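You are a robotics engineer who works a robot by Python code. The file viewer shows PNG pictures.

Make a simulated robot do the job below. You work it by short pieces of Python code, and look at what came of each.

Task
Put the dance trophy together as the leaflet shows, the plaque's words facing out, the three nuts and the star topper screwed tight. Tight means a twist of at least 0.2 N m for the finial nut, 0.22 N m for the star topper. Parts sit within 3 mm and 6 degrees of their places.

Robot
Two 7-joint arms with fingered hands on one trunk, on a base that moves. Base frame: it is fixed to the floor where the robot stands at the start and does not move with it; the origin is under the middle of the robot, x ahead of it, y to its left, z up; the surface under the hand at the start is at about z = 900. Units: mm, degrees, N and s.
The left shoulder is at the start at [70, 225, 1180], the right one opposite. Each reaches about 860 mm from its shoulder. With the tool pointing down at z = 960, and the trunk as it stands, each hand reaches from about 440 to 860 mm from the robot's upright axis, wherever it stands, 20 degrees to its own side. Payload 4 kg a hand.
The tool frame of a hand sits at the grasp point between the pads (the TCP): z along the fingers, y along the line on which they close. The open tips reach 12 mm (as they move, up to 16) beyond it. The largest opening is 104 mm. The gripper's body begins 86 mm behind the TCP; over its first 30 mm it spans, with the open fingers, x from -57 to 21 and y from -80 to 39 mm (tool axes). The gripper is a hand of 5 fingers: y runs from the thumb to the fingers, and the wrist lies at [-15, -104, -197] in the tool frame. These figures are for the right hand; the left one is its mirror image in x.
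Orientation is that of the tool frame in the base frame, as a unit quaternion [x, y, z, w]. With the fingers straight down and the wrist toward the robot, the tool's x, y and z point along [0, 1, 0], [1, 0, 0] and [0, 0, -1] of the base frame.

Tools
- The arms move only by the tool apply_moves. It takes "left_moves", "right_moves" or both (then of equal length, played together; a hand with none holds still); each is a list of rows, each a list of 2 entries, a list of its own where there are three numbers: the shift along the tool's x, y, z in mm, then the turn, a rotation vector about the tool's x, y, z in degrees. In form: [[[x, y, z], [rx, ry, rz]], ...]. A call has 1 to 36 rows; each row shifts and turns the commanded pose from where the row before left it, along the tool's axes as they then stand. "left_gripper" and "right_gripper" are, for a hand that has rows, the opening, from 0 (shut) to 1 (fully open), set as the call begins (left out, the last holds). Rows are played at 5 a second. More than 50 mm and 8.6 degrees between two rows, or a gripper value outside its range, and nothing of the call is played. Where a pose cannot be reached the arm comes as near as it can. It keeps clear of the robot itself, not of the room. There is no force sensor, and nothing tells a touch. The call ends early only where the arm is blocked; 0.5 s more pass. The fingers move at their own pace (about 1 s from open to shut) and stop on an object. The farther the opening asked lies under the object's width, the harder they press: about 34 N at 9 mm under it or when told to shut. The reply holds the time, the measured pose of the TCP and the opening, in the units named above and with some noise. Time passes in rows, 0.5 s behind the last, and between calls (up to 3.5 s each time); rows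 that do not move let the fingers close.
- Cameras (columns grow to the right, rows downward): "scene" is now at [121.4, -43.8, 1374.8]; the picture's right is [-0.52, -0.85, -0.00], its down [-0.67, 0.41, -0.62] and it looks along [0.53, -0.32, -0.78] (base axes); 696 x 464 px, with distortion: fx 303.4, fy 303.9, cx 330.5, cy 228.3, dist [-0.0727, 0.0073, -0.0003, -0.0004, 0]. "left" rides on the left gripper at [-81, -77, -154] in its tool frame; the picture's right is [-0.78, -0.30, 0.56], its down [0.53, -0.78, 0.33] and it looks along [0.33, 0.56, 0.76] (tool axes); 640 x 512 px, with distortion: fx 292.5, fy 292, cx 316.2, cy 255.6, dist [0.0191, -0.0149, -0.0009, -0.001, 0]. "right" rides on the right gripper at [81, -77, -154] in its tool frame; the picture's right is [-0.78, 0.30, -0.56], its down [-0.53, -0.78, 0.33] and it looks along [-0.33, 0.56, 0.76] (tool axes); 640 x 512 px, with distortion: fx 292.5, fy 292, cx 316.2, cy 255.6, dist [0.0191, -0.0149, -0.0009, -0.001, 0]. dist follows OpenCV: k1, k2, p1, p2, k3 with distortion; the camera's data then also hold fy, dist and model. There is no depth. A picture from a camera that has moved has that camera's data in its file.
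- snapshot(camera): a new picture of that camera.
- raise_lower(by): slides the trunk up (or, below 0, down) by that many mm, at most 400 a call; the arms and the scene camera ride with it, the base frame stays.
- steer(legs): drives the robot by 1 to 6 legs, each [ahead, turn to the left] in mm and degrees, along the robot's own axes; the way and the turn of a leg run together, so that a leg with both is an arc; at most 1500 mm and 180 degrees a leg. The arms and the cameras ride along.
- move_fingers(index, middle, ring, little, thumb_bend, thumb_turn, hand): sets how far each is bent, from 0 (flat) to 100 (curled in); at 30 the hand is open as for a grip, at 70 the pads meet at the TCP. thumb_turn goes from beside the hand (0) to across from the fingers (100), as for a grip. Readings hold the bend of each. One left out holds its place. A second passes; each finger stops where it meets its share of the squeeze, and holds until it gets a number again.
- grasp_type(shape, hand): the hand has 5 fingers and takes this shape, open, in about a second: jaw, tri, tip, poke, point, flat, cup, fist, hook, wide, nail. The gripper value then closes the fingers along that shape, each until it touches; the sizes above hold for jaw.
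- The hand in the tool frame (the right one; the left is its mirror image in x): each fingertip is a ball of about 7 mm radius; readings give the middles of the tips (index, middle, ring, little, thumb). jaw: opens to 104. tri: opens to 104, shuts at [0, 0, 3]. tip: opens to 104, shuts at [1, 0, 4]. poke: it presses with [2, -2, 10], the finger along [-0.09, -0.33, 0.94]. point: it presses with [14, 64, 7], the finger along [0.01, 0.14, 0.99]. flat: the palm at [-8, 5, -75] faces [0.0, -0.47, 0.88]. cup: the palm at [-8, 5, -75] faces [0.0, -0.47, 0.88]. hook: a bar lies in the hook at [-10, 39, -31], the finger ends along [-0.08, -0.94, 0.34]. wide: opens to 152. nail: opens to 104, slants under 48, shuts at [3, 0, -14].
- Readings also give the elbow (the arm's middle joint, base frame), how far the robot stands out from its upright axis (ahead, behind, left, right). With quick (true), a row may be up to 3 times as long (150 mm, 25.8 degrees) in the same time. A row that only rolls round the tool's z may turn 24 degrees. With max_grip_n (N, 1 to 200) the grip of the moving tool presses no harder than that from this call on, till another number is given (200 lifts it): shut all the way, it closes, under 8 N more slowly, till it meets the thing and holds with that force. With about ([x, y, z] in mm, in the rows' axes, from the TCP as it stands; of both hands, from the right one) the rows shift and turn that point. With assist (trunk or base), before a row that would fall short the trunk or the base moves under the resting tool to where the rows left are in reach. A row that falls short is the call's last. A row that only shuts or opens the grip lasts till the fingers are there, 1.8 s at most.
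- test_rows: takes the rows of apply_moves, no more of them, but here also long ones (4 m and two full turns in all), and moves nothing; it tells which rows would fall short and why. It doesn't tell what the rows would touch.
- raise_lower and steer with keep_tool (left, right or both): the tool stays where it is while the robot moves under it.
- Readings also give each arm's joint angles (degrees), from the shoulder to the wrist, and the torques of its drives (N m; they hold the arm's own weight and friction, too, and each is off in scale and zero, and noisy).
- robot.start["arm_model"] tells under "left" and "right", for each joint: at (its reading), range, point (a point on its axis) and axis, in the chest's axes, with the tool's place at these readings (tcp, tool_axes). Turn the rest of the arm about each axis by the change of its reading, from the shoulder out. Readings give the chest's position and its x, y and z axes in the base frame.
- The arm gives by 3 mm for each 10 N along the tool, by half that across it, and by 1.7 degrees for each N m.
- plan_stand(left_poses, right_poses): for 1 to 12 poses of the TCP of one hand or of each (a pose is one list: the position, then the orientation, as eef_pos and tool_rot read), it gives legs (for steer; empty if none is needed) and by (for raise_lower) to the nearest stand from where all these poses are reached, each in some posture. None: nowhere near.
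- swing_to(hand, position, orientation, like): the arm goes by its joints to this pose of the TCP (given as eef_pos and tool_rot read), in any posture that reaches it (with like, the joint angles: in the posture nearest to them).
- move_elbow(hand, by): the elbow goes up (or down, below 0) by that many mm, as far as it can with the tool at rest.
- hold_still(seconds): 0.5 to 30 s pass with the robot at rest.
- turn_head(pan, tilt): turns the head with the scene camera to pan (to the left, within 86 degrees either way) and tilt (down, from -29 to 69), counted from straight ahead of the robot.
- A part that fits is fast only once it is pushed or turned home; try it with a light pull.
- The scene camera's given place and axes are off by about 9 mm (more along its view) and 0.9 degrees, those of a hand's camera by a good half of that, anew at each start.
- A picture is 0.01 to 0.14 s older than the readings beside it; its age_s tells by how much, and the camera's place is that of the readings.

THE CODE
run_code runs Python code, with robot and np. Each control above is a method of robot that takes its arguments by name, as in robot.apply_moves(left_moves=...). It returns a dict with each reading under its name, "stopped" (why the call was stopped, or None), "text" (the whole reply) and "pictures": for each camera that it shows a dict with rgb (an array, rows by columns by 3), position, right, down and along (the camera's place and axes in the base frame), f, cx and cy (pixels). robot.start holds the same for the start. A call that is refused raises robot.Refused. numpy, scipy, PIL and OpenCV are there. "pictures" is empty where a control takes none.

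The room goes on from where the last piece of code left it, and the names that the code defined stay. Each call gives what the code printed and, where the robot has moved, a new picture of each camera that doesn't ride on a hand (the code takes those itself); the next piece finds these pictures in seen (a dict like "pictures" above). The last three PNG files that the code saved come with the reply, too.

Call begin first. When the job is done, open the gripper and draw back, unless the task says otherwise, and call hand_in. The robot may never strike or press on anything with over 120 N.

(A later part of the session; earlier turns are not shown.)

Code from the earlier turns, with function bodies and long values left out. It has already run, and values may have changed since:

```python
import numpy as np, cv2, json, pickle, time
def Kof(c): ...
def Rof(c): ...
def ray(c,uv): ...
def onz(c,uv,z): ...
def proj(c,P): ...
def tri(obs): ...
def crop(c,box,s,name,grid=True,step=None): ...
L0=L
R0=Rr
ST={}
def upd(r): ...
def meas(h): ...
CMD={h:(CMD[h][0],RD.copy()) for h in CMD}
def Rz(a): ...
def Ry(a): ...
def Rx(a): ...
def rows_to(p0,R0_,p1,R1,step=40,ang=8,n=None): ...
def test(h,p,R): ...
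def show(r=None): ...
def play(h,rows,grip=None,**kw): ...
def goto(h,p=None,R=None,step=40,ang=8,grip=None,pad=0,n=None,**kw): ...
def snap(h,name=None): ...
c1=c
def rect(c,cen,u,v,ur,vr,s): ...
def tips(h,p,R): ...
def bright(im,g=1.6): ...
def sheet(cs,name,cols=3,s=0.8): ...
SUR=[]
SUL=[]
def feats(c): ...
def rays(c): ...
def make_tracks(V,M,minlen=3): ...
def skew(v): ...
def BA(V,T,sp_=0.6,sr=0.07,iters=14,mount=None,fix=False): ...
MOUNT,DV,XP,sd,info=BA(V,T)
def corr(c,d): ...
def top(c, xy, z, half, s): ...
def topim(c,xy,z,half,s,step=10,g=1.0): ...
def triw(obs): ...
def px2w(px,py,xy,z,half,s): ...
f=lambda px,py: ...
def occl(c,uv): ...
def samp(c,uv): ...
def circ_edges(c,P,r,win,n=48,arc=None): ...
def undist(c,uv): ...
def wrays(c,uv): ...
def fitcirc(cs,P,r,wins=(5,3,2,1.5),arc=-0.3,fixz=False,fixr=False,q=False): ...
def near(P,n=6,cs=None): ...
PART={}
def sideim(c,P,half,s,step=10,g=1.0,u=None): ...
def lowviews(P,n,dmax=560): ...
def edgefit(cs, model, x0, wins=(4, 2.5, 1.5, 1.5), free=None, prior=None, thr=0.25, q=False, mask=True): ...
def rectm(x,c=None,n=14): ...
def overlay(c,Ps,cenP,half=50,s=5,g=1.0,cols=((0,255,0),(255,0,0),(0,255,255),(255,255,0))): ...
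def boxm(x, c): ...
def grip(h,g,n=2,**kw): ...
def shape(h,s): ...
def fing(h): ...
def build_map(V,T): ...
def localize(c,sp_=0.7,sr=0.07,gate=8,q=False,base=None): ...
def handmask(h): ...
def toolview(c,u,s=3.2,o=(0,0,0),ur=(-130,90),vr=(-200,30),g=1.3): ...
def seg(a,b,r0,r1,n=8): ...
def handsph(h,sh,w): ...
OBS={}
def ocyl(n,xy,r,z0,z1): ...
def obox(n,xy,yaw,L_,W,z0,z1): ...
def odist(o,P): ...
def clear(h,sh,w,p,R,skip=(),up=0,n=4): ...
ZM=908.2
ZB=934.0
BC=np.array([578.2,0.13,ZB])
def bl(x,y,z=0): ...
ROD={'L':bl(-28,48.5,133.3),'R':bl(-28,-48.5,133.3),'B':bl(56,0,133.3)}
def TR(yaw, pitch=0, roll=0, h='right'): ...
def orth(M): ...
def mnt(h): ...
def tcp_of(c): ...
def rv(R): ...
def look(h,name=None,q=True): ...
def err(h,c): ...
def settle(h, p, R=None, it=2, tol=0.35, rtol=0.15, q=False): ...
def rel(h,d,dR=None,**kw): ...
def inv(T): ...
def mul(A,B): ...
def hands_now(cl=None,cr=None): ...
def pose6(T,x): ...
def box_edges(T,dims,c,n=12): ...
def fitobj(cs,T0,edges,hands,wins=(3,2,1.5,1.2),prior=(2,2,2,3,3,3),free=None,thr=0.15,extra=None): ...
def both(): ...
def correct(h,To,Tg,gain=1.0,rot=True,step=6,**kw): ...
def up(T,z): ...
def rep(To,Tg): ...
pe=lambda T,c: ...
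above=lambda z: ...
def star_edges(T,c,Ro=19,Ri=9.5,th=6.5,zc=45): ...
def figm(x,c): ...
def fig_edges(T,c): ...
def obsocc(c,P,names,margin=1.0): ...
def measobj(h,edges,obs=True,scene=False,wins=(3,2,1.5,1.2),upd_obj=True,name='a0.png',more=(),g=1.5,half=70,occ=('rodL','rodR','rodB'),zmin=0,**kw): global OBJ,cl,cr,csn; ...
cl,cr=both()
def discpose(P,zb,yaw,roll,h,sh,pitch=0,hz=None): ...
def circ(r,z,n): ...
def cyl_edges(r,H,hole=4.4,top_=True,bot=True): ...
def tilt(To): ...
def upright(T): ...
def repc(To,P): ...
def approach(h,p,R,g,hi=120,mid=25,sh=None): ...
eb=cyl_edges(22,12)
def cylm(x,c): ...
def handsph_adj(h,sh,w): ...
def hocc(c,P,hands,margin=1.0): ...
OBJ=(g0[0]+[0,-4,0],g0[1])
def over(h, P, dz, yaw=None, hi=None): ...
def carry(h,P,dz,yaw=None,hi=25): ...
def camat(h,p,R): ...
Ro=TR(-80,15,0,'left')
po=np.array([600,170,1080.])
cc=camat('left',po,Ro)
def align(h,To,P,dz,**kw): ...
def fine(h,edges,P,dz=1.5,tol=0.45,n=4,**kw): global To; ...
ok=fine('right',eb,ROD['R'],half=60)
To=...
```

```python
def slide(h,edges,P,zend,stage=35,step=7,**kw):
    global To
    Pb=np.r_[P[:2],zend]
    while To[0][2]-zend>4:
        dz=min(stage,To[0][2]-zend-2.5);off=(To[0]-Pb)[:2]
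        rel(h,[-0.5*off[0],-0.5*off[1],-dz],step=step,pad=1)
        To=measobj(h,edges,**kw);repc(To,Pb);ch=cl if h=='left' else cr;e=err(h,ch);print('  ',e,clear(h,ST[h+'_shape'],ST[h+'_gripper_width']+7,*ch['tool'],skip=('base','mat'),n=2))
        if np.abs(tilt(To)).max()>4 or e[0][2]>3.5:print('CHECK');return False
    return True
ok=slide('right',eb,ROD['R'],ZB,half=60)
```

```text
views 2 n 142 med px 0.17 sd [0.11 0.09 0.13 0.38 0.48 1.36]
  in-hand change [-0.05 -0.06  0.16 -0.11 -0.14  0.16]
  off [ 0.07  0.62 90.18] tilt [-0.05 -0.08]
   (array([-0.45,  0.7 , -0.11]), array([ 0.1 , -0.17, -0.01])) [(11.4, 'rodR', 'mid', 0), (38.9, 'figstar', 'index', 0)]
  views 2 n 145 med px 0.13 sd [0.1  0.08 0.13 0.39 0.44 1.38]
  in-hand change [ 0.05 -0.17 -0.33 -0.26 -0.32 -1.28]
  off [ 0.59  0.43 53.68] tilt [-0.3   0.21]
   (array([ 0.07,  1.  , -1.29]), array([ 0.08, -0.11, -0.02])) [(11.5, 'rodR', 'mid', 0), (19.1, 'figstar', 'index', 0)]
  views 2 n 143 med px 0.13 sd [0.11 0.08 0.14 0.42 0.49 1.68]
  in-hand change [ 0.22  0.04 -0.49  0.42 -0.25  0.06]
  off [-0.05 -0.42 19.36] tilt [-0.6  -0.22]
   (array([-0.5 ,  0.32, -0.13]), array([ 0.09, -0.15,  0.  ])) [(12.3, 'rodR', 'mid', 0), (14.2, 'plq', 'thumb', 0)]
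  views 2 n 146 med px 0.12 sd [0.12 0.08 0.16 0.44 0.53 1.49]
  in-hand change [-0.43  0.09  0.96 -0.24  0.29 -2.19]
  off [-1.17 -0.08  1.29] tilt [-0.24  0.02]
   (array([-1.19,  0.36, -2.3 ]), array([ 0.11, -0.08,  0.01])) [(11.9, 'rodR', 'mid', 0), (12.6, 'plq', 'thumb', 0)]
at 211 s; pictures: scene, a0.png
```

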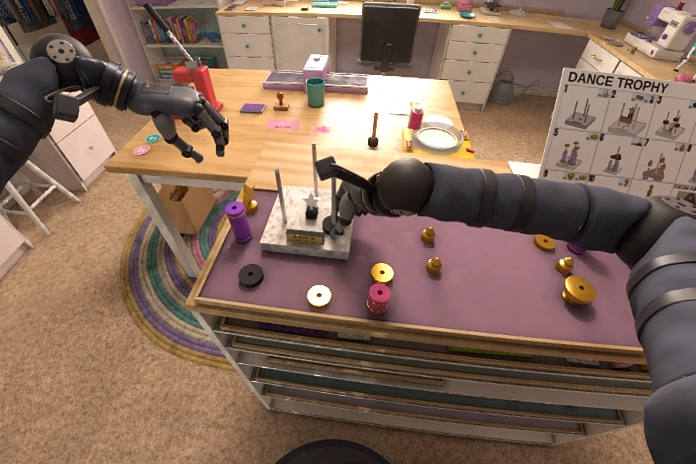

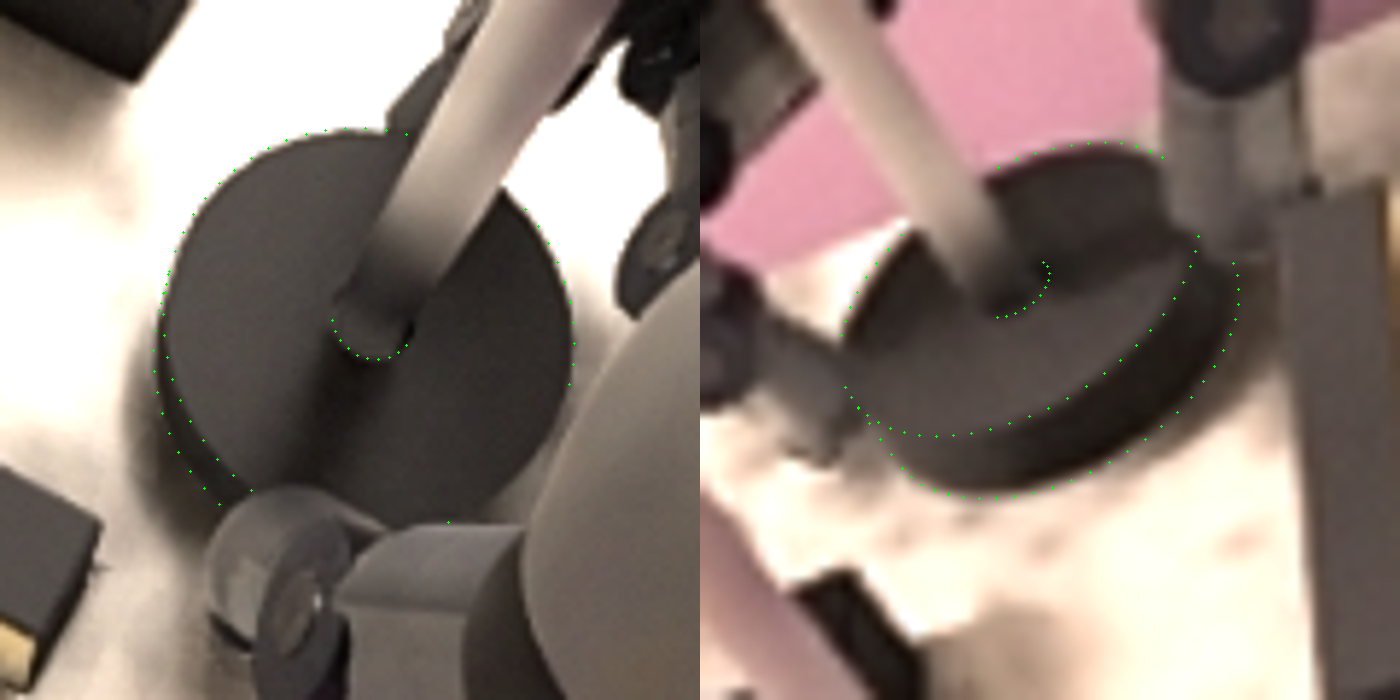

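```python
rel('right',[0.6,0,-0.8],pad=1);grip('right',0.52,4);fing('right')
rel('right',[0,0,25],step=8);rel('right',[0,0,140],step=20,pad=1)
ocyl('dR',ROD['R'],22,ZB,ZB+12)
cl,cr=both();print(fitcirc([cl,cr],np.r_[ROD['R'][:2],ZB+12],22,wins=(2,1.5)))
for yaw in(-60,-40,-20,0,20):
    p,R=discpose(PART['blk4'],ZM,yaw,23,'right','tip',hz=7.5);print(yaw,clear('right','tip',56,p,R,skip=('blk4','mat'),up=150,n=3))
for yaw in(-100,-80,-60,-40,-20,0,20,40,60,80,100):
    p,R=discpose(PART['blk1'],ZM,yaw,23,'left','tip',hz=7.5);print('L',yaw,clear('left','tip',56,p,R,skip=('blk1','mat'),up=150,n=2))
```

```text
tip w 40.5 [55.0, 97.0, 99.0, 100.0, 54.0, 100.0] [[0.0, 26.3, 4.3], [-9.0, -3.9, -54.0], [-24.5, -6.3, -61.5], [-35.8, -6.8, -67.7], [0.6, -28.8, 3.1]]
  n views 2 med 0.19 (array([540.45, -41.54, 945.66]), np.float64(21.85671289873503))
-60 [(17.9, 'deck', 'index', 0), (29.1, 'purp3', 'index', 70), (79.1, 'deckrod', 'palm', 60)]
-40 [(16.5, 'deck', 'ring', 0), (16.9, 'purp3', 'index', 0), (56.1, 'deckrod', 'palm', 60)]
-20 [(9.1, 'purp3', 'index', 0), (16.8, 'deck', 'little', 0), (44.3, 'deckrod', 'palm', 0)]
0 [(12.9, 'purp3', 'index', 0), (17.5, 'deck', 'little', 0), (42.5, 'deckrod', 'palm', 0)]
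20 [(3.9, 'purp3', 'ring', 0), (14.4, 'deckrod', 'wrist', 0), (25.1, 'deck', 'little', 0)]
L -100 [(-5.5, 'purp1', 'palm', 0), (3.1, 'base', 'little', 0)]
L -80 [(-10.0, 'purp1', 'palm', 0), (3.6, 'base', 'little', 0)]
L -60 [(-9.5, 'purp1', 'palm', 0), (9.6, 'base', 'ring', 0)]
L -40 [(5.7, 'purp1', 'palm', 10), (12.4, 'base', 'index', 0)]
L -20 [(9.3, 'base', 'index', 0), (28.5, 'purp1', 'mid', 0)]
L 0 [(15.9, 'base', 'index', 0), (29.4, 'purp1', 'index', 0)]
L 20 [(28.6, 'base', 'index', 0), (31.3, 'purp1', 'index', 40)]
L 40 [(41.5, 'purp1', 'index', 70), (42.3, 'base', 'index', 0)]
L 60 [(53.9, 'purp1', 'index', 70), (54.4, 'base', 'index', 0)]
L 80 [(53.7, 'base', 'thumb', 10), (61.3, 'g1', 'thumb', 0)]
L 100 [(41.7, 'base', 'thumb', 0), (54.8, 'plq', 'thumb', 10)]
at 217 s; pictures: scene
```

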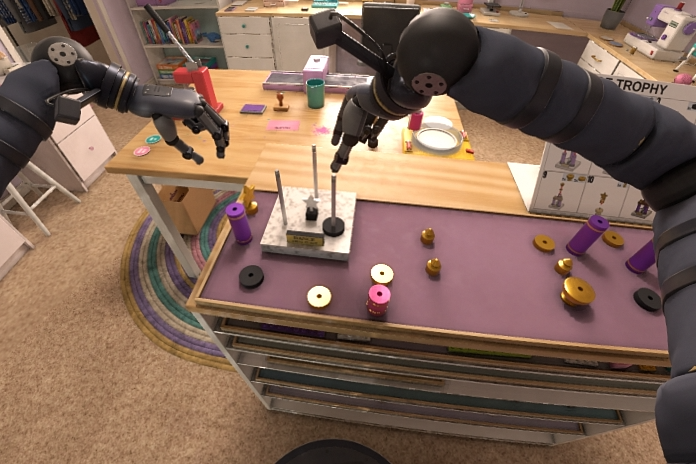

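```python
fing('right')
ims=[topim(c,(415,185),916,40,4.5) for c in (SUL[1],SUL[8],SUR[10],SUR[14])]
ims+=[topim(c,(668,125),916,40,4.5) for c in (SUL[1],SUL[8],SUR[11],SUR[13])]
ims+=[topim(c,(475,-860),916,40,4.5) for c in (SUR[0],SUR[1],corr(c1,MOUNT[1]))]
sheet(ims,'a0.png',4,1)
```

```text
tip w 54.0 [49.0, 93.0, 95.0, 96.0, 49.0, 100.0] [[-0.2, 33.7, 3.4], [-8.8, -3.9, -47.3], [-24.7, -7.4, -54.6], [-36.0, -9.2, -61.3], [0.2, -34.6, 2.3]]
at 217 s; pictures: a0.png
```

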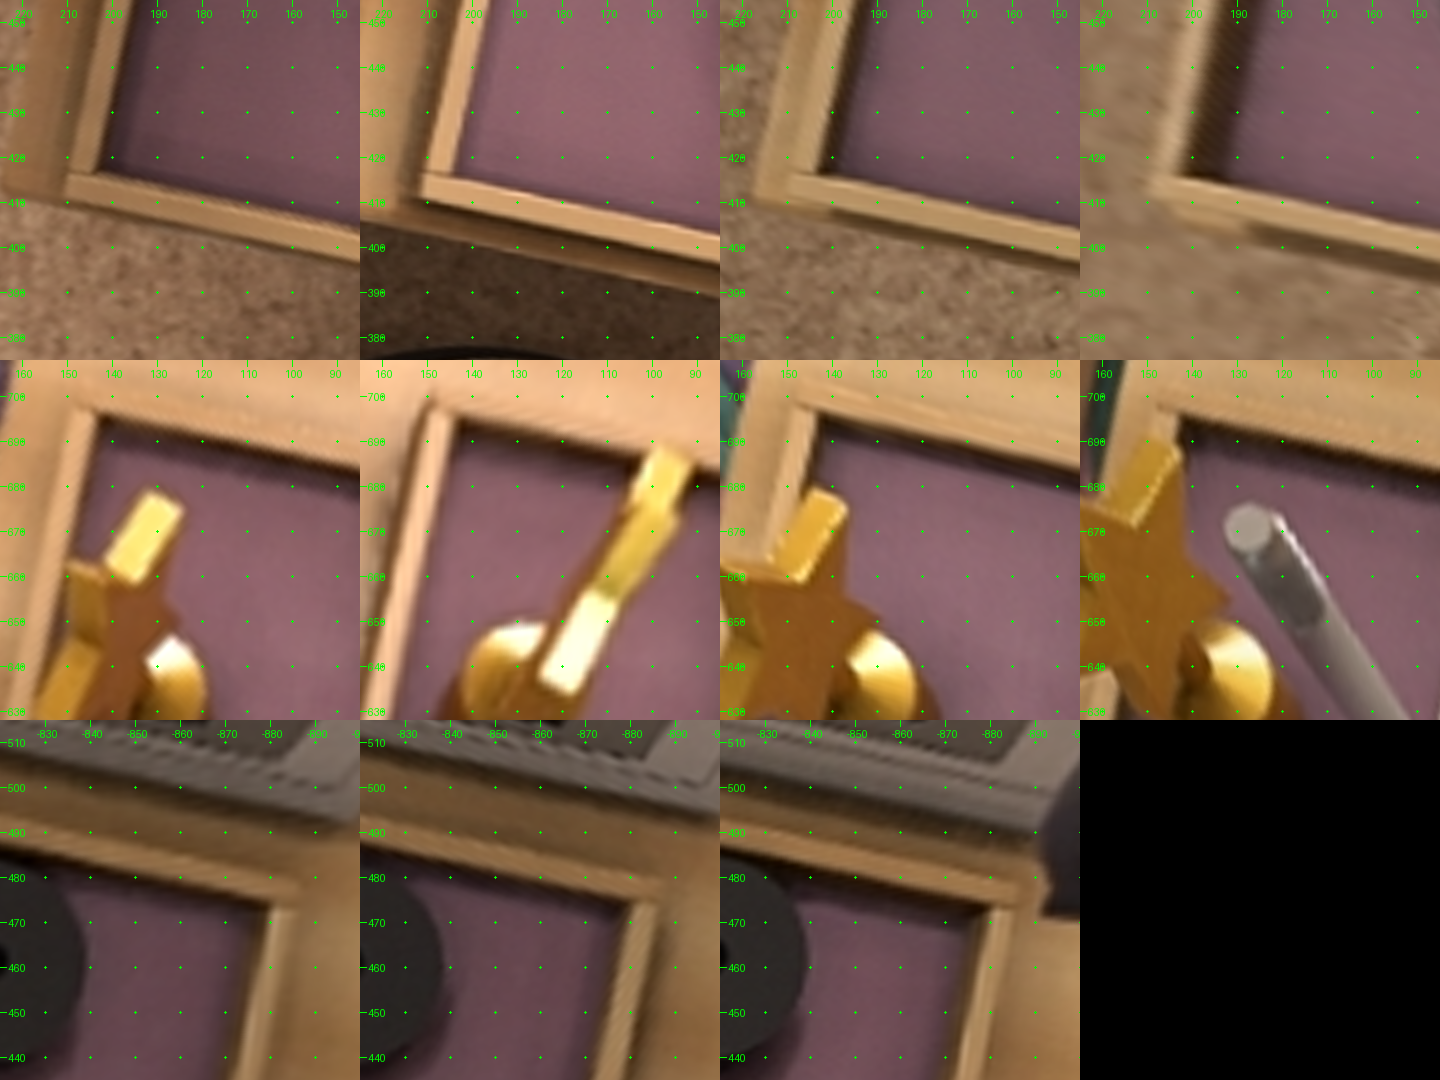

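```python
NL,FL,FR,NR=map(np.array,[(416,203.5),(695.5,143.5),(475,-881),(195.5,-821)])
for n,a,b,o in(('rimL',NL,FL,(0.6,2.9)),('rimF',FL,FR,(2.9,-.6)),('rimR',FR,NR,(-.6,-2.9)),('rimN',NR,NL,(-2.9,.6))):
    d=b-a;obox(n,(a+b)/2+o,np.degrees(np.arctan2(d[1],d[0])),np.linalg.norm(d)+12,6,ZM,916)
ocyl('topper',PART['topper'],14,ZM,930);obox('topstar',PART['topper'],-30,52,8,930,986)
def release(h,g,maxit=4):
    for i in range(maxit):
        grip(h,g if i==0 else None,3)
        if ST[h+'_gripper_width']>g*104-4:break
    fing(h)
def pickround(h,name,P,edges,yaw,roll,sh,hz,g,F=12,pitch=0,hi=120,press=1.0,lift=15,zb=ZM,half=60,mid=25):
    global OBJ,To
    p,R=discpose(P,zb,yaw,roll,h,sh,pitch,hz);print('clear',clear(h,sh,g*104,p,R,skip=(name,'mat'),up=hi,n=3))
    c=approach(h,p,R,g,hi=hi,sh=sh,mid=mid)
    for i in range(2):
        e=c['tool'][0]-p
        if e[2]>press or np.abs(e[:2]).max()>1.0: rel(h,-e*[0.7,0.7,0.7],pad=1);c=look(h);print('  at',c['tool'][0]-p)
    f0=np.array(ST[h+'_fingertips'])
    grip(h,0,6,max_grip_n=F);fing(h)
    c=look(h);OBJ=mul(inv(c['tool']),(np.r_[P[:2],zb],np.eye(3)))
    rel(h,[0,0,lift],step=5,pad=2);ft=np.array(ST[h+'_fingertips']);fing(h)
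    yc=(ft[0,1]+ft[4,1])/2+0.8 if sh=='tip' else ((ft[0,1]+ft[1,1])/2+ft[4,1])/2+1.5
    gp=mul(inv(c['tool']),(np.r_[P[:2],zb+hz],np.eye(3)))[0]
    OBJ=(OBJ[0]+[0,yc-gp[1],0],OBJ[1])
    To=measobj(h,edges,obs=False,half=half,wins=(6,4,2.5,1.5,1.2),prior=(3,3,3,4,4,3));repc(To,np.r_[P[:2],zb]);print(OBJ[0])
    OBS.pop(name,None)
Ror=TR(60,15);por=np.array([590,-150,1090.]);cc=camat('right',por,Ror);print(cc['position'],proj(cc,[ROD['R'],ROD['B'],ROD['L'],bl(-28,48.5,0)]))
goto('right',[560,-130,1130]);goto('right',por,Ror)
goto('left',[520,180,1100],TR(-30,5,10,'left'))
pickround('left','blk1',PART['blk1'],eb,0,23,'tip',7.5,0.53,hi=150)
```

```text
[ 465.64 -205.06 1217.33] [[206.6  188.48]
 [296.58 193.05]
 [218.91 119.66]
 [172.23 208.56]]
clear [(9.8, 'rimN', 'thumb', 0), (16.2, 'base', 'index', 0), (25.4, 'rimL', 'little', 0)]
  settle [-1.32 -0.71 -1.78] [ 0.09  0.02 -0.16]
  settle [ 0.02 -0.65  0.02] [ 0.09  0.18 -0.19]
  last [ 1.07  0.28 -2.17]
  at [ 0.15 -0.18  1.64]
  at [-0.72  0.26  1.66]
  at [-0.53 -0.08  1.99]
tip w 37.3 [60.0, 93.0, 95.0, 96.0, 49.0, 99.0] [[-0.1, 18.6, 5.3], [8.7, -4.3, -46.8], [24.8, -7.2, -55.1], [37.2, -7.7, -62.0], [-1.0, -36.1, 2.4]]
tip w 30.3 [62.0, 99.0, 100.0, 100.0, 53.0, 100.0] [[-1.0, 15.2, 5.0], [9.5, -2.7, -55.7], [25.5, -5.8, -63.1], [35.5, -5.4, -69.4], [0.1, -34.9, 2.9]]
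  views 1 n 79 med px 0.1 sd [0.38 0.12 0.61 0.74 0.87 4.  ]
  in-hand change [-0.48  0.18 -0.84 -0.27  0.04 -0.  ]
  off [-8.08  0.42 10.64] tilt [0.3  0.12]
[ 3.55 -9.56 13.06]
at 234 s; pictures: scene, a0.png
```

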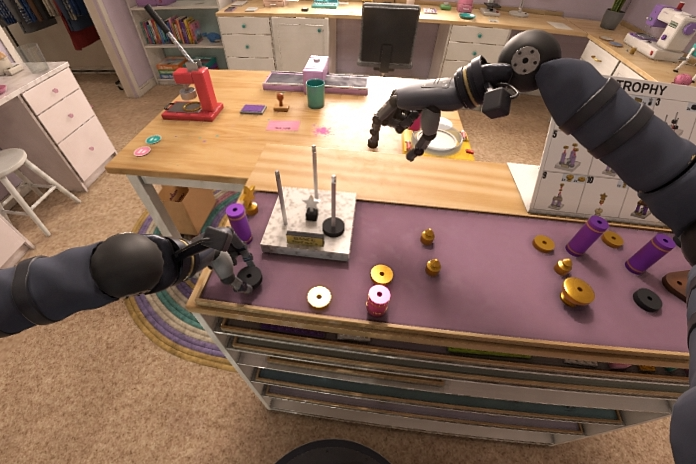

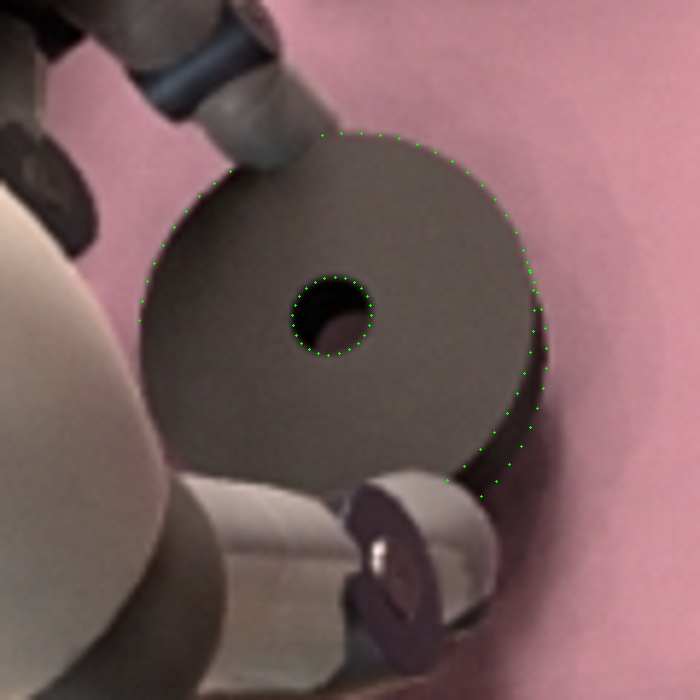

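```python
for yaw in(-10,-15,-20,-25,-30):
    p,R=over('left',np.r_[ROD['L'][:2],ZB],0,yaw);print(yaw,clear('left','tip',56,p,R,skip=('base','mat'),up=130,n=4))
carry('left',ROD['L'],10,-20)
To=measobj('left',eb,half=60,wins=(5,3,2,1.5,1.2),more=[ROD['L']+circ(3,0,12)[0]]);repc(To,ROD['L']);fing('left');print(OBJ[0])
```

```text
-10 [(8.3, 'plq', 'thumb', 0), (12.3, 'purp1', 'little', 0), (13.4, 'rodL', 'mid', 0), (14.9, 'topstar', 'little', 0)]
-15 [(10.3, 'plq', 'thumb', 0), (13.4, 'rodL', 'mid', 0), (15.5, 'topstar', 'little', 0), (16.5, 'purp1', 'little', 0)]
-20 [(12.4, 'plq', 'thumb', 0), (13.4, 'rodL', 'mid', 0), (16.6, 'topstar', 'little', 0), (20.6, 'figstar', 'index', 50)]
-25 [(13.4, 'rodL', 'mid', 0), (14.6, 'plq', 'thumb', 0), (16.9, 'figstar', 'index', 10), (18.2, 'topstar', 'little', 0)]
-30 [(13.2, 'figstar', 'index', 10), (13.4, 'rodL', 'mid', 0), (16.9, 'plq', 'thumb', 10), (17.2, 'fig', 'index', 0)]
  views 2 n 180 med px 0.14 sd [0.07 0.08 0.07 0.25 0.31 1.28]
  in-hand change [-0.42  0.36  1.48 -0.47  0.24 -7.39]
  off [ 0.71  0.17 12.23] tilt [0.09 0.72]
tip w 32.3 [63.0, 100.0, 100.0, 100.0, 55.0, 100.0] [[-0.1, 15.5, 4.0], [8.4, -1.8, -57.7], [24.6, -3.8, -64.6], [37.4, -4.5, -70.2], [-1.1, -35.6, 3.1]]
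[  3.16 -10.06  11.62]
at 238 s; pictures: scene, a0.png
```

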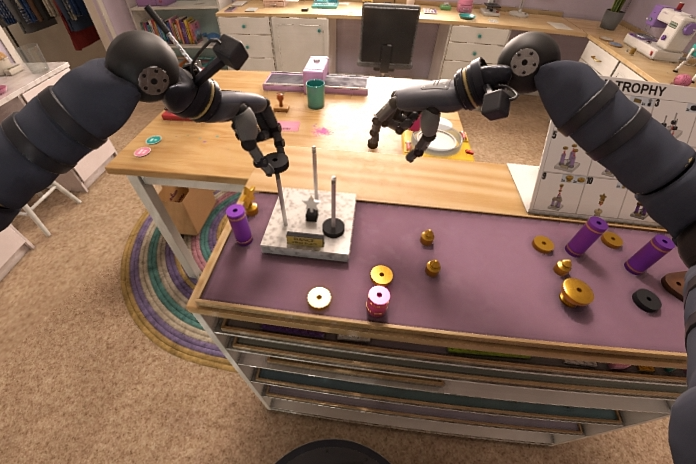

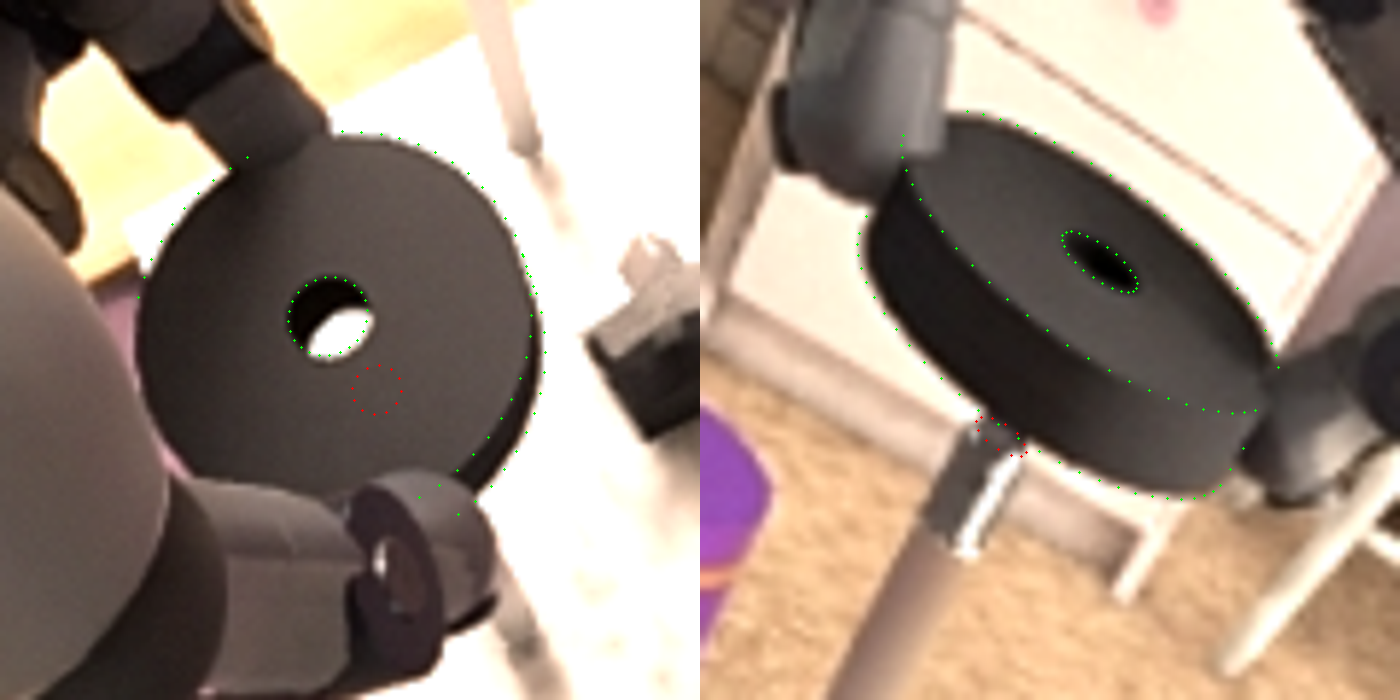

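```python
import io,contextlib
def quiet(f,*a,**k):
    with contextlib.redirect_stdout(io.StringIO()): return f(*a,**k)
_mo=measobj
def measobj(*a,verbose=False,**k):
    k.setdefault('free',None)
    return _mo(*a,**k) if verbose else quiet(_mo,*a,**k)
def thread(h,edges,P,n=3,dz=3.5,**kw):
    global To
    correct(h,To,(np.array(P)+[0,0,4],upright(To)));To=measobj(h,edges,**kw);repc(To,P)
    if np.linalg.norm((To[0]-P)[:2])<0.5 and To[0][2]-P[2]<5: pass
    elif not fine(h,edges,P,dz=2,**kw): print('NOT ALIGNED');return False
    e0=err(h,cl if h=='left' else cr)[0]
    for i in range(8):
        off=(To[0]-P)[:2];rel(h,[-.4*off[0],-.4*off[1],-dz],step=1.2,pad=1)
        To=measobj(h,edges,more=[P+circ(3,0,12)[0]],**kw);repc(To,P);e=err(h,cl if h=='left' else cr);print('   ',e[0]-e0)
        if np.abs(tilt(To)).max()>3 or (e[0]-e0)[2]>3:print('CHECK');return False
        if To[0][2]-P[2]<-7:return True
if thread('left',eb,ROD['L'],half=60): ok=slide('left',eb,ROD['L'],ZB,half=60)
```

```text
off [-0.33  0.82  4.58] tilt [-0.03 -0.04]
  off [ 0.89 -0.13  1.74] tilt [-0.07 -0.15]
  off [ 0.26 -0.03  2.04] tilt [ 0.06 -0.07]
  off [-0.12 -0.2  -1.19] tilt [ 0.01 -0.24]
    [ 0.05 -0.22 -0.48]
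  off [-0.33 -0.22 -4.23] tilt [-0.12 -0.28]
    [-0.37 -0.34  0.45]
  off [-0.51 -0.04 -8.49] tilt [ 0.05 -0.31]
    [-0.74 -0.18 -0.31]
  off [-0.68  0.39 90.64] tilt [-0.14 -0.43]
   (array([0.27, 0.77, 1.81]), array([-0.13, -0.19,  0.29])) [(6.3, 'rodL', 'thumb', 0), (40.1, 'figstar', 'index', 0)]
  off [ 0.32  0.74 54.81] tilt [-0.07 -0.3 ]
   (array([0.89, 1.01, 1.2 ]), array([-0.1 , -0.17,  0.27])) [(5.5, 'rodL', 'thumb', 0), (19.5, 'figstar', 'index', 0)]
  off [ 0.59  0.65 19.35] tilt [-0.4  -0.03]
   (array([1.26, 1.4 , 1.19]), array([-0.1 , -0.17,  0.28])) [(5.0, 'rodL', 'thumb', 0), (18.6, 'plq', 'thumb', 0)]
  off [0.41 0.3  3.65] tilt [-0.44 -0.4 ]
   (array([1.88, 1.36, 1.28]), array([-0.08, -0.15,  0.27])) [(4.6, 'rodL', 'thumb', 0), (16.4, 'plq', 'thumb', 0)]
at 249 s; pictures: scene, a0.png
```

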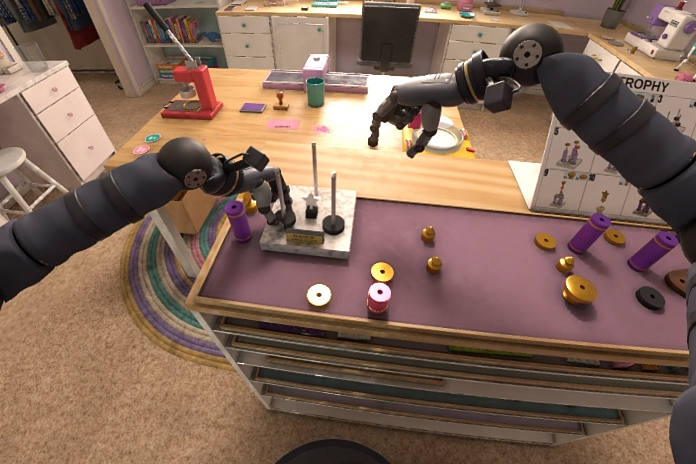

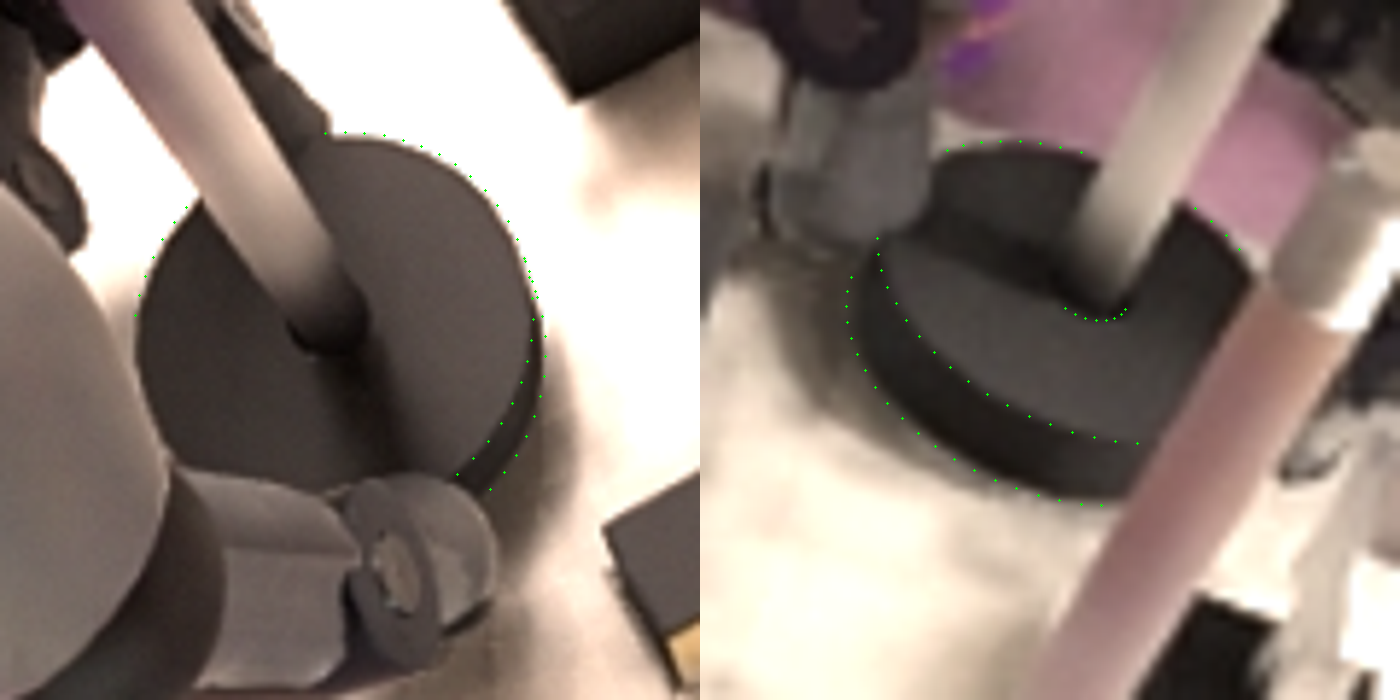

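```python
rel('left',[0,0,-3],step=1.5,pad=1);release('left',0.61)
rel('left',[0,0,25],step=8);rel('left',[0,0,140],step=20,pad=1)
ocyl('dL',ROD['L'],22,ZB,ZB+12)
goto('left',po+[0,0,30],Ro);goto('left',po,pad=1)
cl,cr=both();print(fitcirc([cl,cr],np.r_[ROD['L'][:2],ZB+12],22,wins=(2,1.5)))
goto('right',[470,-350,1120],TR(10,0,10))
pickround('right','blk4',PART['blk4'],eb,-45,23,'tip',8.3,0.53,pitch=-1.5,hi=170,press=0.8)
```

```text
tip w 66.3 [45.0, 93.0, 95.0, 96.0, 44.0, 100.0] [[0.3, 38.9, 4.0], [9.2, -3.7, -47.0], [24.5, -6.8, -54.7], [36.0, -8.0, -61.7], [0.1, -41.0, 3.2]]
  n views 2 med 0.22 (array([561.03,  53.43, 946.06]), np.float64(22.007766946861103))
clear [(16.7, 'deck', 'ring', 0), (19.8, 'purp3', 'index', 40), (50.6, 'rimN', 'thumb', 0)]
  settle [ 1.82 -0.91  4.51] [-0.18  0.08  0.01]
  settle [ 0.04 -0.34  1.46] [-0.11  0.1  -0.03]
  last [-0.88  0.7  -2.66]
  at [-0.58 -0.07  0.99]
  at [-0.61 -0.13  0.78]
tip w 36.3 [55.0, 100.0, 100.0, 100.0, 56.0, 100.0] [[1.0, 25.1, 4.2], [-8.8, -2.5, -57.2], [-24.6, -5.8, -63.9], [-35.9, -6.3, -68.9], [0.2, -24.9, 3.2]]
tip w 35.2 [55.0, 100.0, 100.0, 100.0, 56.0, 100.0] [[-1.1, 25.6, 3.7], [-9.2, -1.2, -58.0], [-24.8, -4.3, -64.7], [-37.0, -5.9, -70.5], [-0.1, -25.9, 2.5]]
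  off [-0.34 -0.82 13.13] tilt [ 1.44 -0.33]
[-3.42  0.71 12.66]
at 271 s; pictures: scene, a0.png
```

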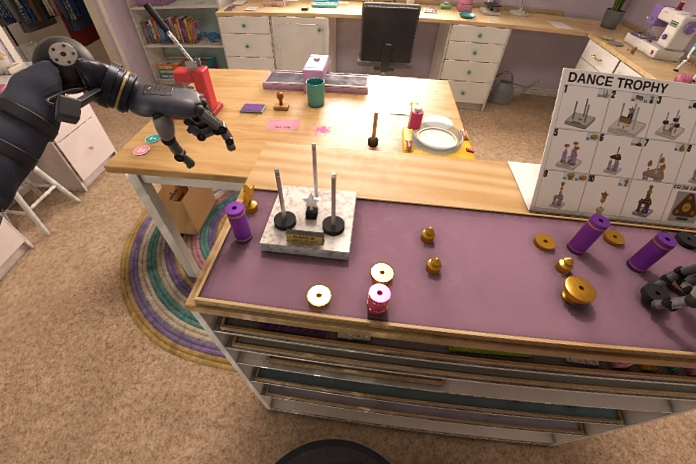

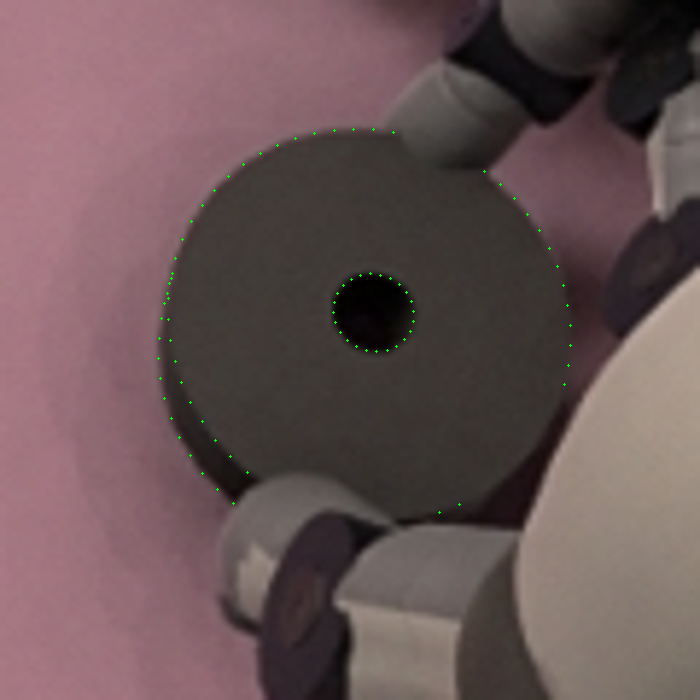

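```python
rel('right',[0,0,160],step=25)
goto('right',[470,-330,1125],Rz(55)@CMD['right'][1],step=30,ang=6)
for yaw in(25,35,45,55):
    p,R=over('right',np.r_[ROD['B'][:2],ZB],0,yaw);print(yaw,clear('right','tip',56,p,R,skip=('base','mat'),up=130,n=4))
    p0,Ra=CMD['right'];rows=rows_to(p0,Ra,p+[0,0,170],R)+rows_to(p+[0,0,170],R,p,R)
    print(robot.test_rows(right_moves=rows)['text'][:200].split('\n')[0])
```

```text
25 [(11.4, 'rodB', 'mid', 0), (13.3, 'fig', 'thumb', 0), (17.4, 'figstar', 'thumb', 0), (20.3, 'rimF', 'index', 0)]
every row is in reach
35 [(11.4, 'rodB', 'mid', 0), (19.4, 'fig', 'thumb', 0), (20.7, 'rimF', 'index', 0), (23.3, 'figstar', 'thumb', 10)]
every row is in reach
45 [(11.4, 'rodB', 'mid', 0), (21.9, 'rimF', 'index', 0), (25.7, 'fig', 'thumb', 0), (29.2, 'figstar', 'thumb', 10)]
every row is in reach
55 [(11.4, 'rodB', 'mid', 0), (24.0, 'rimF', 'index', 0), (31.9, 'fig', 'thumb', 0), (35.5, 'figstar', 'thumb', 50)]
every row is in reach
at 276 s; pictures: scene
```

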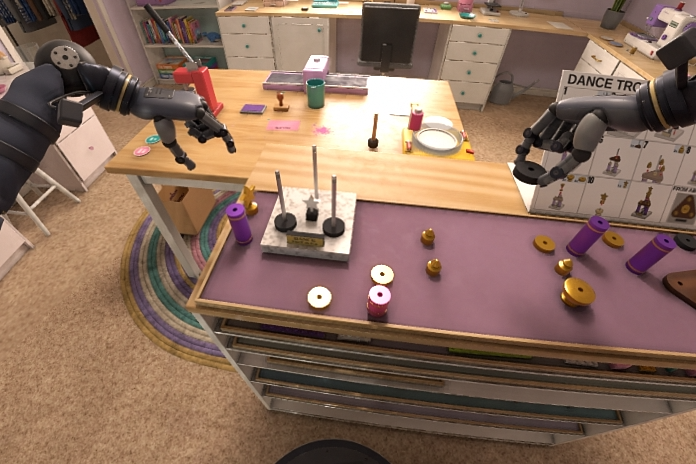

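```python
carry('right',ROD['B'],10,45)
To=measobj('right',eb,half=60,wins=(5,3,2,1.5,1.2),more=[ROD['B']+circ(3,0,12)[0]],verbose=True);repc(To,ROD['B']);fing('right');print(OBJ[0],ST['right_joint angles'])
ok=False
if np.linalg.norm((To[0]-ROD['B'])[:2])<5 and np.abs(tilt(To)).max()<4:
    if thread('right',eb,ROD['B'],half=60): ok=slide('right',eb,ROD['B'],ZB,half=60)
```

```text
views 2 n 175 med px 0.12 sd [0.07 0.08 0.07 0.27 0.33 1.18]
  in-hand change [ 0.13 -0.22  0.83  1.19  0.01 -5.76]
  off [-0.32  1.92  7.52] tilt [-0.22 -1.14]
tip w 37.0 [55.0, 100.0, 100.0, 100.0, 56.0, 100.0] [[0.4, 24.9, 4.3], [-9.2, -1.2, -58.0], [-24.8, -4.3, -64.7], [-37.0, -5.9, -70.5], [-0.8, -24.3, 3.1]]
[-3.32  0.65 11.8 ] [86.7, 21.3, -67.9, 63.9, 100.4, -70.5, 2.9]
  off [ 0.21 -0.15  4.18] tilt [0.79 0.38]
  off [-0.6  -1.36  1.46] tilt [0.49 0.22]
    [-0.39 -1.08  0.69]
  off [-0.44 -0.53 -2.78] tilt [ 0.24 -0.19]
    [-0.6  -1.03  0.25]
  off [-0.13 -0.68 -5.57] tilt [0.47 0.09]
    [-0.31 -1.2   0.74]
  off [-0.4  -0.29 -9.78] tilt [ 0.56 -0.01]
    [-0.58 -1.16 -0.03]
  off [-0.74 -0.15 88.09] tilt [ 0.26 -0.17]
   (array([-1.64,  0.49, -3.17]), array([ 0.2 ,  0.22, -0.31])) [(10.7, 'rodB', 'mid', 0), (46.7, 'figstar', 'thumb', 0)]
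  off [-0.8  -0.61 54.22] tilt [-0.35 -0.18]
   (array([-2.03, -0.01, -2.62]), array([ 0.22,  0.25, -0.31])) [(11.0, 'rodB', 'mid', 0), (30.9, 'figstar', 'thumb', 0)]
  off [ 0.13  0.55 18.29] tilt [0.47 0.5 ]
   (array([-1.52,  0.81, -2.88]), array([ 0.21,  0.2 , -0.26])) [(10.9, 'rodB', 'mid', 0), (27.5, 'fig', 'thumb', 0)]
  off [ 0.31 -0.54  3.9 ] tilt [ 0.72 -0.05]
   (array([-1.  ,  0.12, -2.21]), array([ 0.22,  0.2 , -0.32])) [(11.9, 'rodB', 'mid', 0), (25.1, 'rimF', 'index', 0)]
at 292 s; pictures: scene, a0.png
```

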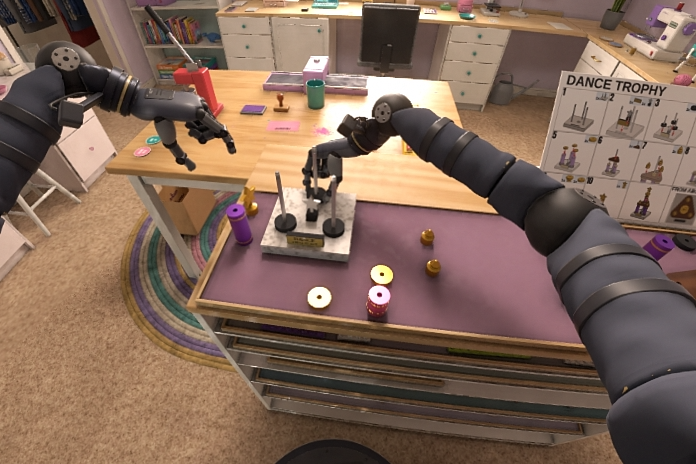

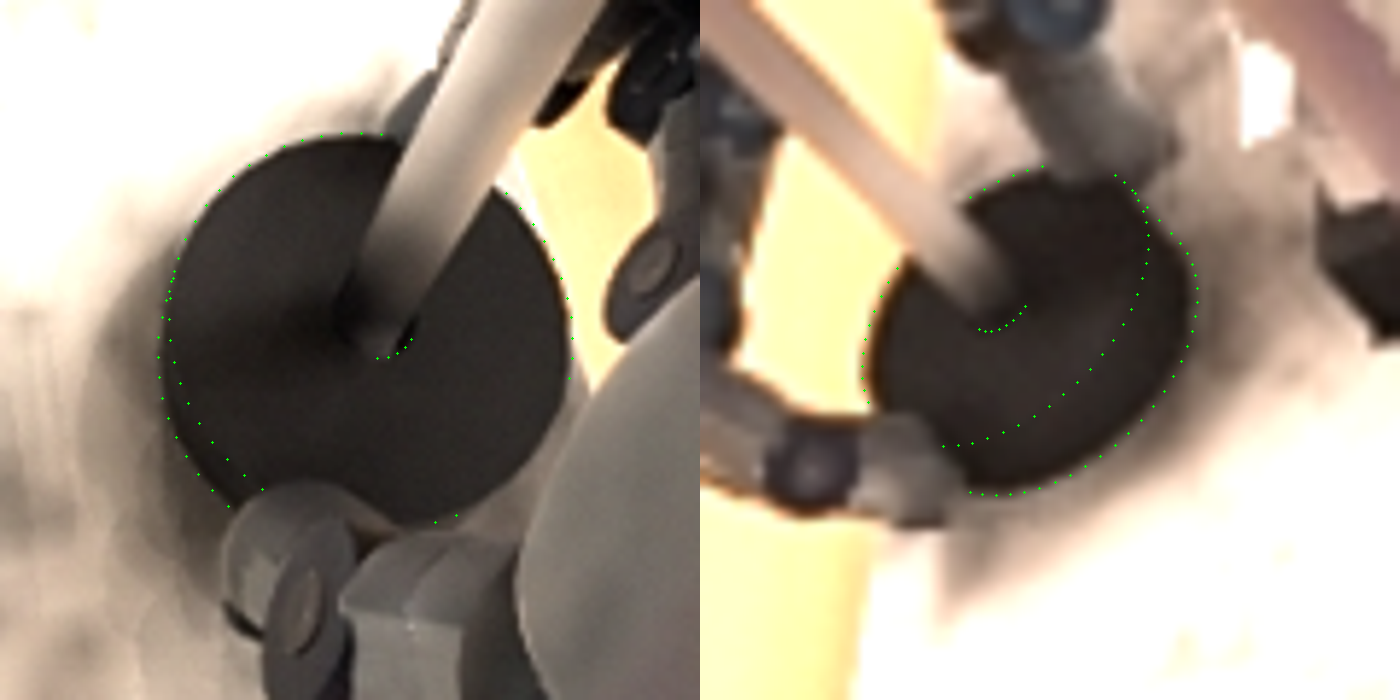

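```python
rel('right',[0,0,-3.2],step=1.5,pad=1);release('right',0.53)
rel('right',[0,0,25],step=8);rel('right',[0,0,140],step=20,pad=1)
ocyl('dB',ROD['B'],22,ZB,ZB+12)
goto('right',[560,-160,1125],TR(30,5))
cl,cr=both()
for k in 'RLB': print(fitcirc([cl,cr],np.r_[ROD[k][:2],ZB+12],22,wins=(2,1.5)))
obox('leaflet',(540+25,-690),-13-90,420,50,ZM,1180)
ep=cyl_edges(17,85)
pickround('right','purp2',PART['purp2'],ep,-10,0,'tri',72,0.48,F=14,hi=120,half=80,mid=35)
```

```text
tip w 57.6 [47.0, 93.0, 95.0, 96.0, 48.0, 100.0] [[0.2, 36.8, 4.4], [-9.3, -3.6, -46.9], [-25.0, -6.5, -55.2], [-36.4, -7.8, -62.3], [-0.3, -35.4, 2.0]]
  n views 2 med 0.16 (array([540.35, -41.32, 945.95]), np.float64(21.928814402957038))
  n views 2 med 0.12 (array([560.92,  53.39, 945.81]), np.float64(21.952848506206635))
  n views 2 med 0.17 (array([632.83, -12.68, 945.82]), np.float64(21.8864918348682))
clear [(46.3, 'leaflet', 'mid', 120), (49.3, 'nut3', 'thumb', 0), (67.6, 'g3', 'index', 0)]
  settle [2.74 0.59 4.56] [-0.15  0.11 -0.04]
  settle [ 0.98 -0.53  0.8 ] [-0.13  0.02  0.01]
  last [ 0.07 -0.47 -3.13]
  at [ 0.16 -0.2   0.6 ]
tri w 24.5 [62.0, 61.0, 100.0, 100.0, 59.0, 100.0] [[8.9, 19.0, 4.7], [-9.0, 18.8, 4.1], [-24.8, -6.5, -63.8], [-35.8, -6.2, -70.0], [0.8, -21.6, 3.2]]
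tri w 24.5 [62.0, 61.0, 100.0, 100.0, 59.0, 100.0] [[8.9, 19.0, 4.7], [-9.0, 18.8, 4.1], [-25.2, -4.2, -66.0], [-37.2, -5.0, -69.7], [0.8, -21.6, 3.2]]
  off [-0.65 -0.22 15.08] tilt [0.4  0.13]
[-0.78 -1.12 75.53]
at 311 s; pictures: scene, a0.png
```

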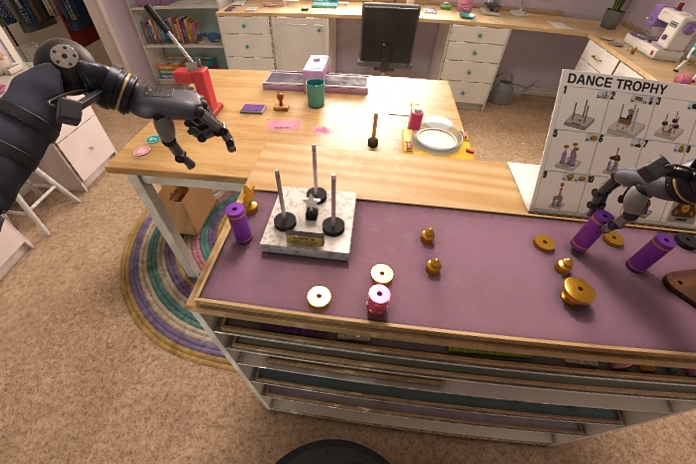

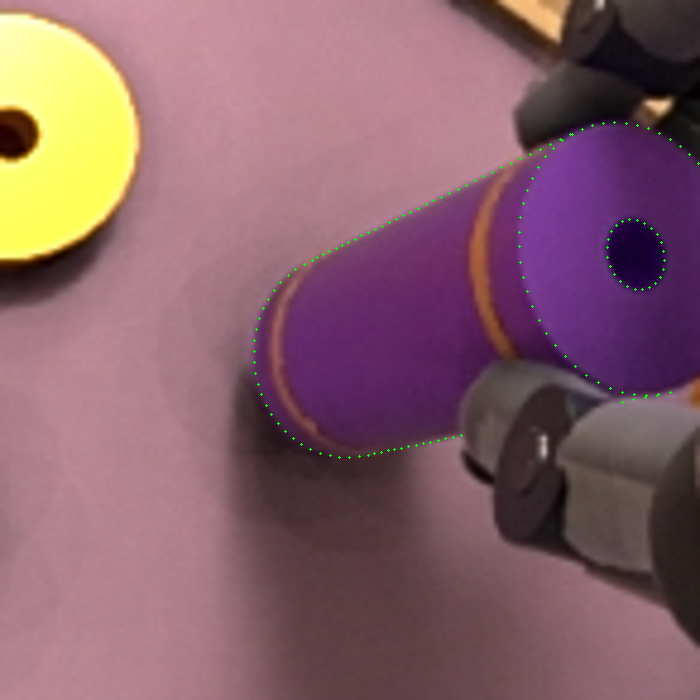

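```python
carry('right',ROD['B'],10,25,hi=15)
To=measobj('right',ep,half=90,wins=(5,3,2,1.5,1.2),more=[ROD['B']+circ(3,0,12)[0]],verbose=True);repc(To,ROD['B']);fing('right');print(OBJ[0],ST['right_joint angles'])
ok=False
if np.linalg.norm((To[0]-ROD['B'])[:2])<5 and np.abs(tilt(To)).max()<4:
    if thread('right',ep,ROD['B'],half=90): ok=slide('right',ep,ROD['B'],ZB+12,half=90)
```

```text
views 2 n 305 med px 0.17 sd [0.09 0.09 0.06 0.07 0.08 4.  ]
  in-hand change [ 0.22 -0.25 -0.13 -0.1   0.12 -0.  ]
  off [ 0.16 -1.01  6.32] tilt [ 0.09 -0.1 ]
tri w 24.8 [62.0, 61.0, 100.0, 100.0, 59.0, 100.0] [[8.9, 19.0, 4.7], [-9.0, 18.8, 4.1], [-25.2, -4.2, -66.0], [-37.2, -5.0, -69.7], [1.1, -20.6, 2.1]]
[-1.1  -1.03 75.66] [94.4, 17.4, -66.0, 77.4, 68.0, -83.8, 32.2]
  off [-0.33 -0.34  4.88] tilt [ 0.11 -0.08]
  off [0.31 0.53 1.05] tilt [ 0.2  -0.07]
    [ 0.49  0.79 -0.09]
  off [-0.32 -0.06 -2.92] tilt [ 0.13 -0.08]
    [-0.03  0.36 -0.75]
  off [-0.66 -0.1  -5.85] tilt [-0.08 -0.11]
    [-0.69  0.25 -0.26]
  off [ -0.54  -0.41 -11.12] tilt [-0.03 -0.09]
    [-0.81  0.01 -1.83]
  off [-0.11 -0.23 75.88] tilt [-0.55 -0.47]
   (array([-1.1 , -1.65, -3.65]), array([ 0.3 , -0.01, -0.14])) [(26.1, 'rodB', 'thumb', 0), (65.8, 'rodR', 'thumb', 0)]
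  off [-0.14  0.71 40.85] tilt [ 0.23 -0.01]
   (array([-0.41, -0.2 , -3.85]), array([ 0.28,  0.03, -0.12])) [(10.3, 'rodB', 'thumb', 0), (54.4, 'rodR', 'thumb', 0)]
  off [-1.01  0.19  5.26] tilt [0.3  0.09]
   (array([-1.28, -0.72, -4.27]), array([ 0.28,  0.04, -0.15])) [(11.3, 'rodB', 'thumb', 0), (38.8, 'figstar', 'thumb', 0)]
  off [-0.84  0.56  3.7 ] tilt [ 0.49 -0.06]
   (array([-1.43, -0.43, -2.88]), array([ 0.29,  0.  , -0.14])) [(10.9, 'rodB', 'thumb', 0), (38.2, 'figstar', 'thumb', 0)]
at 328 s; pictures: scene, a0.png
```

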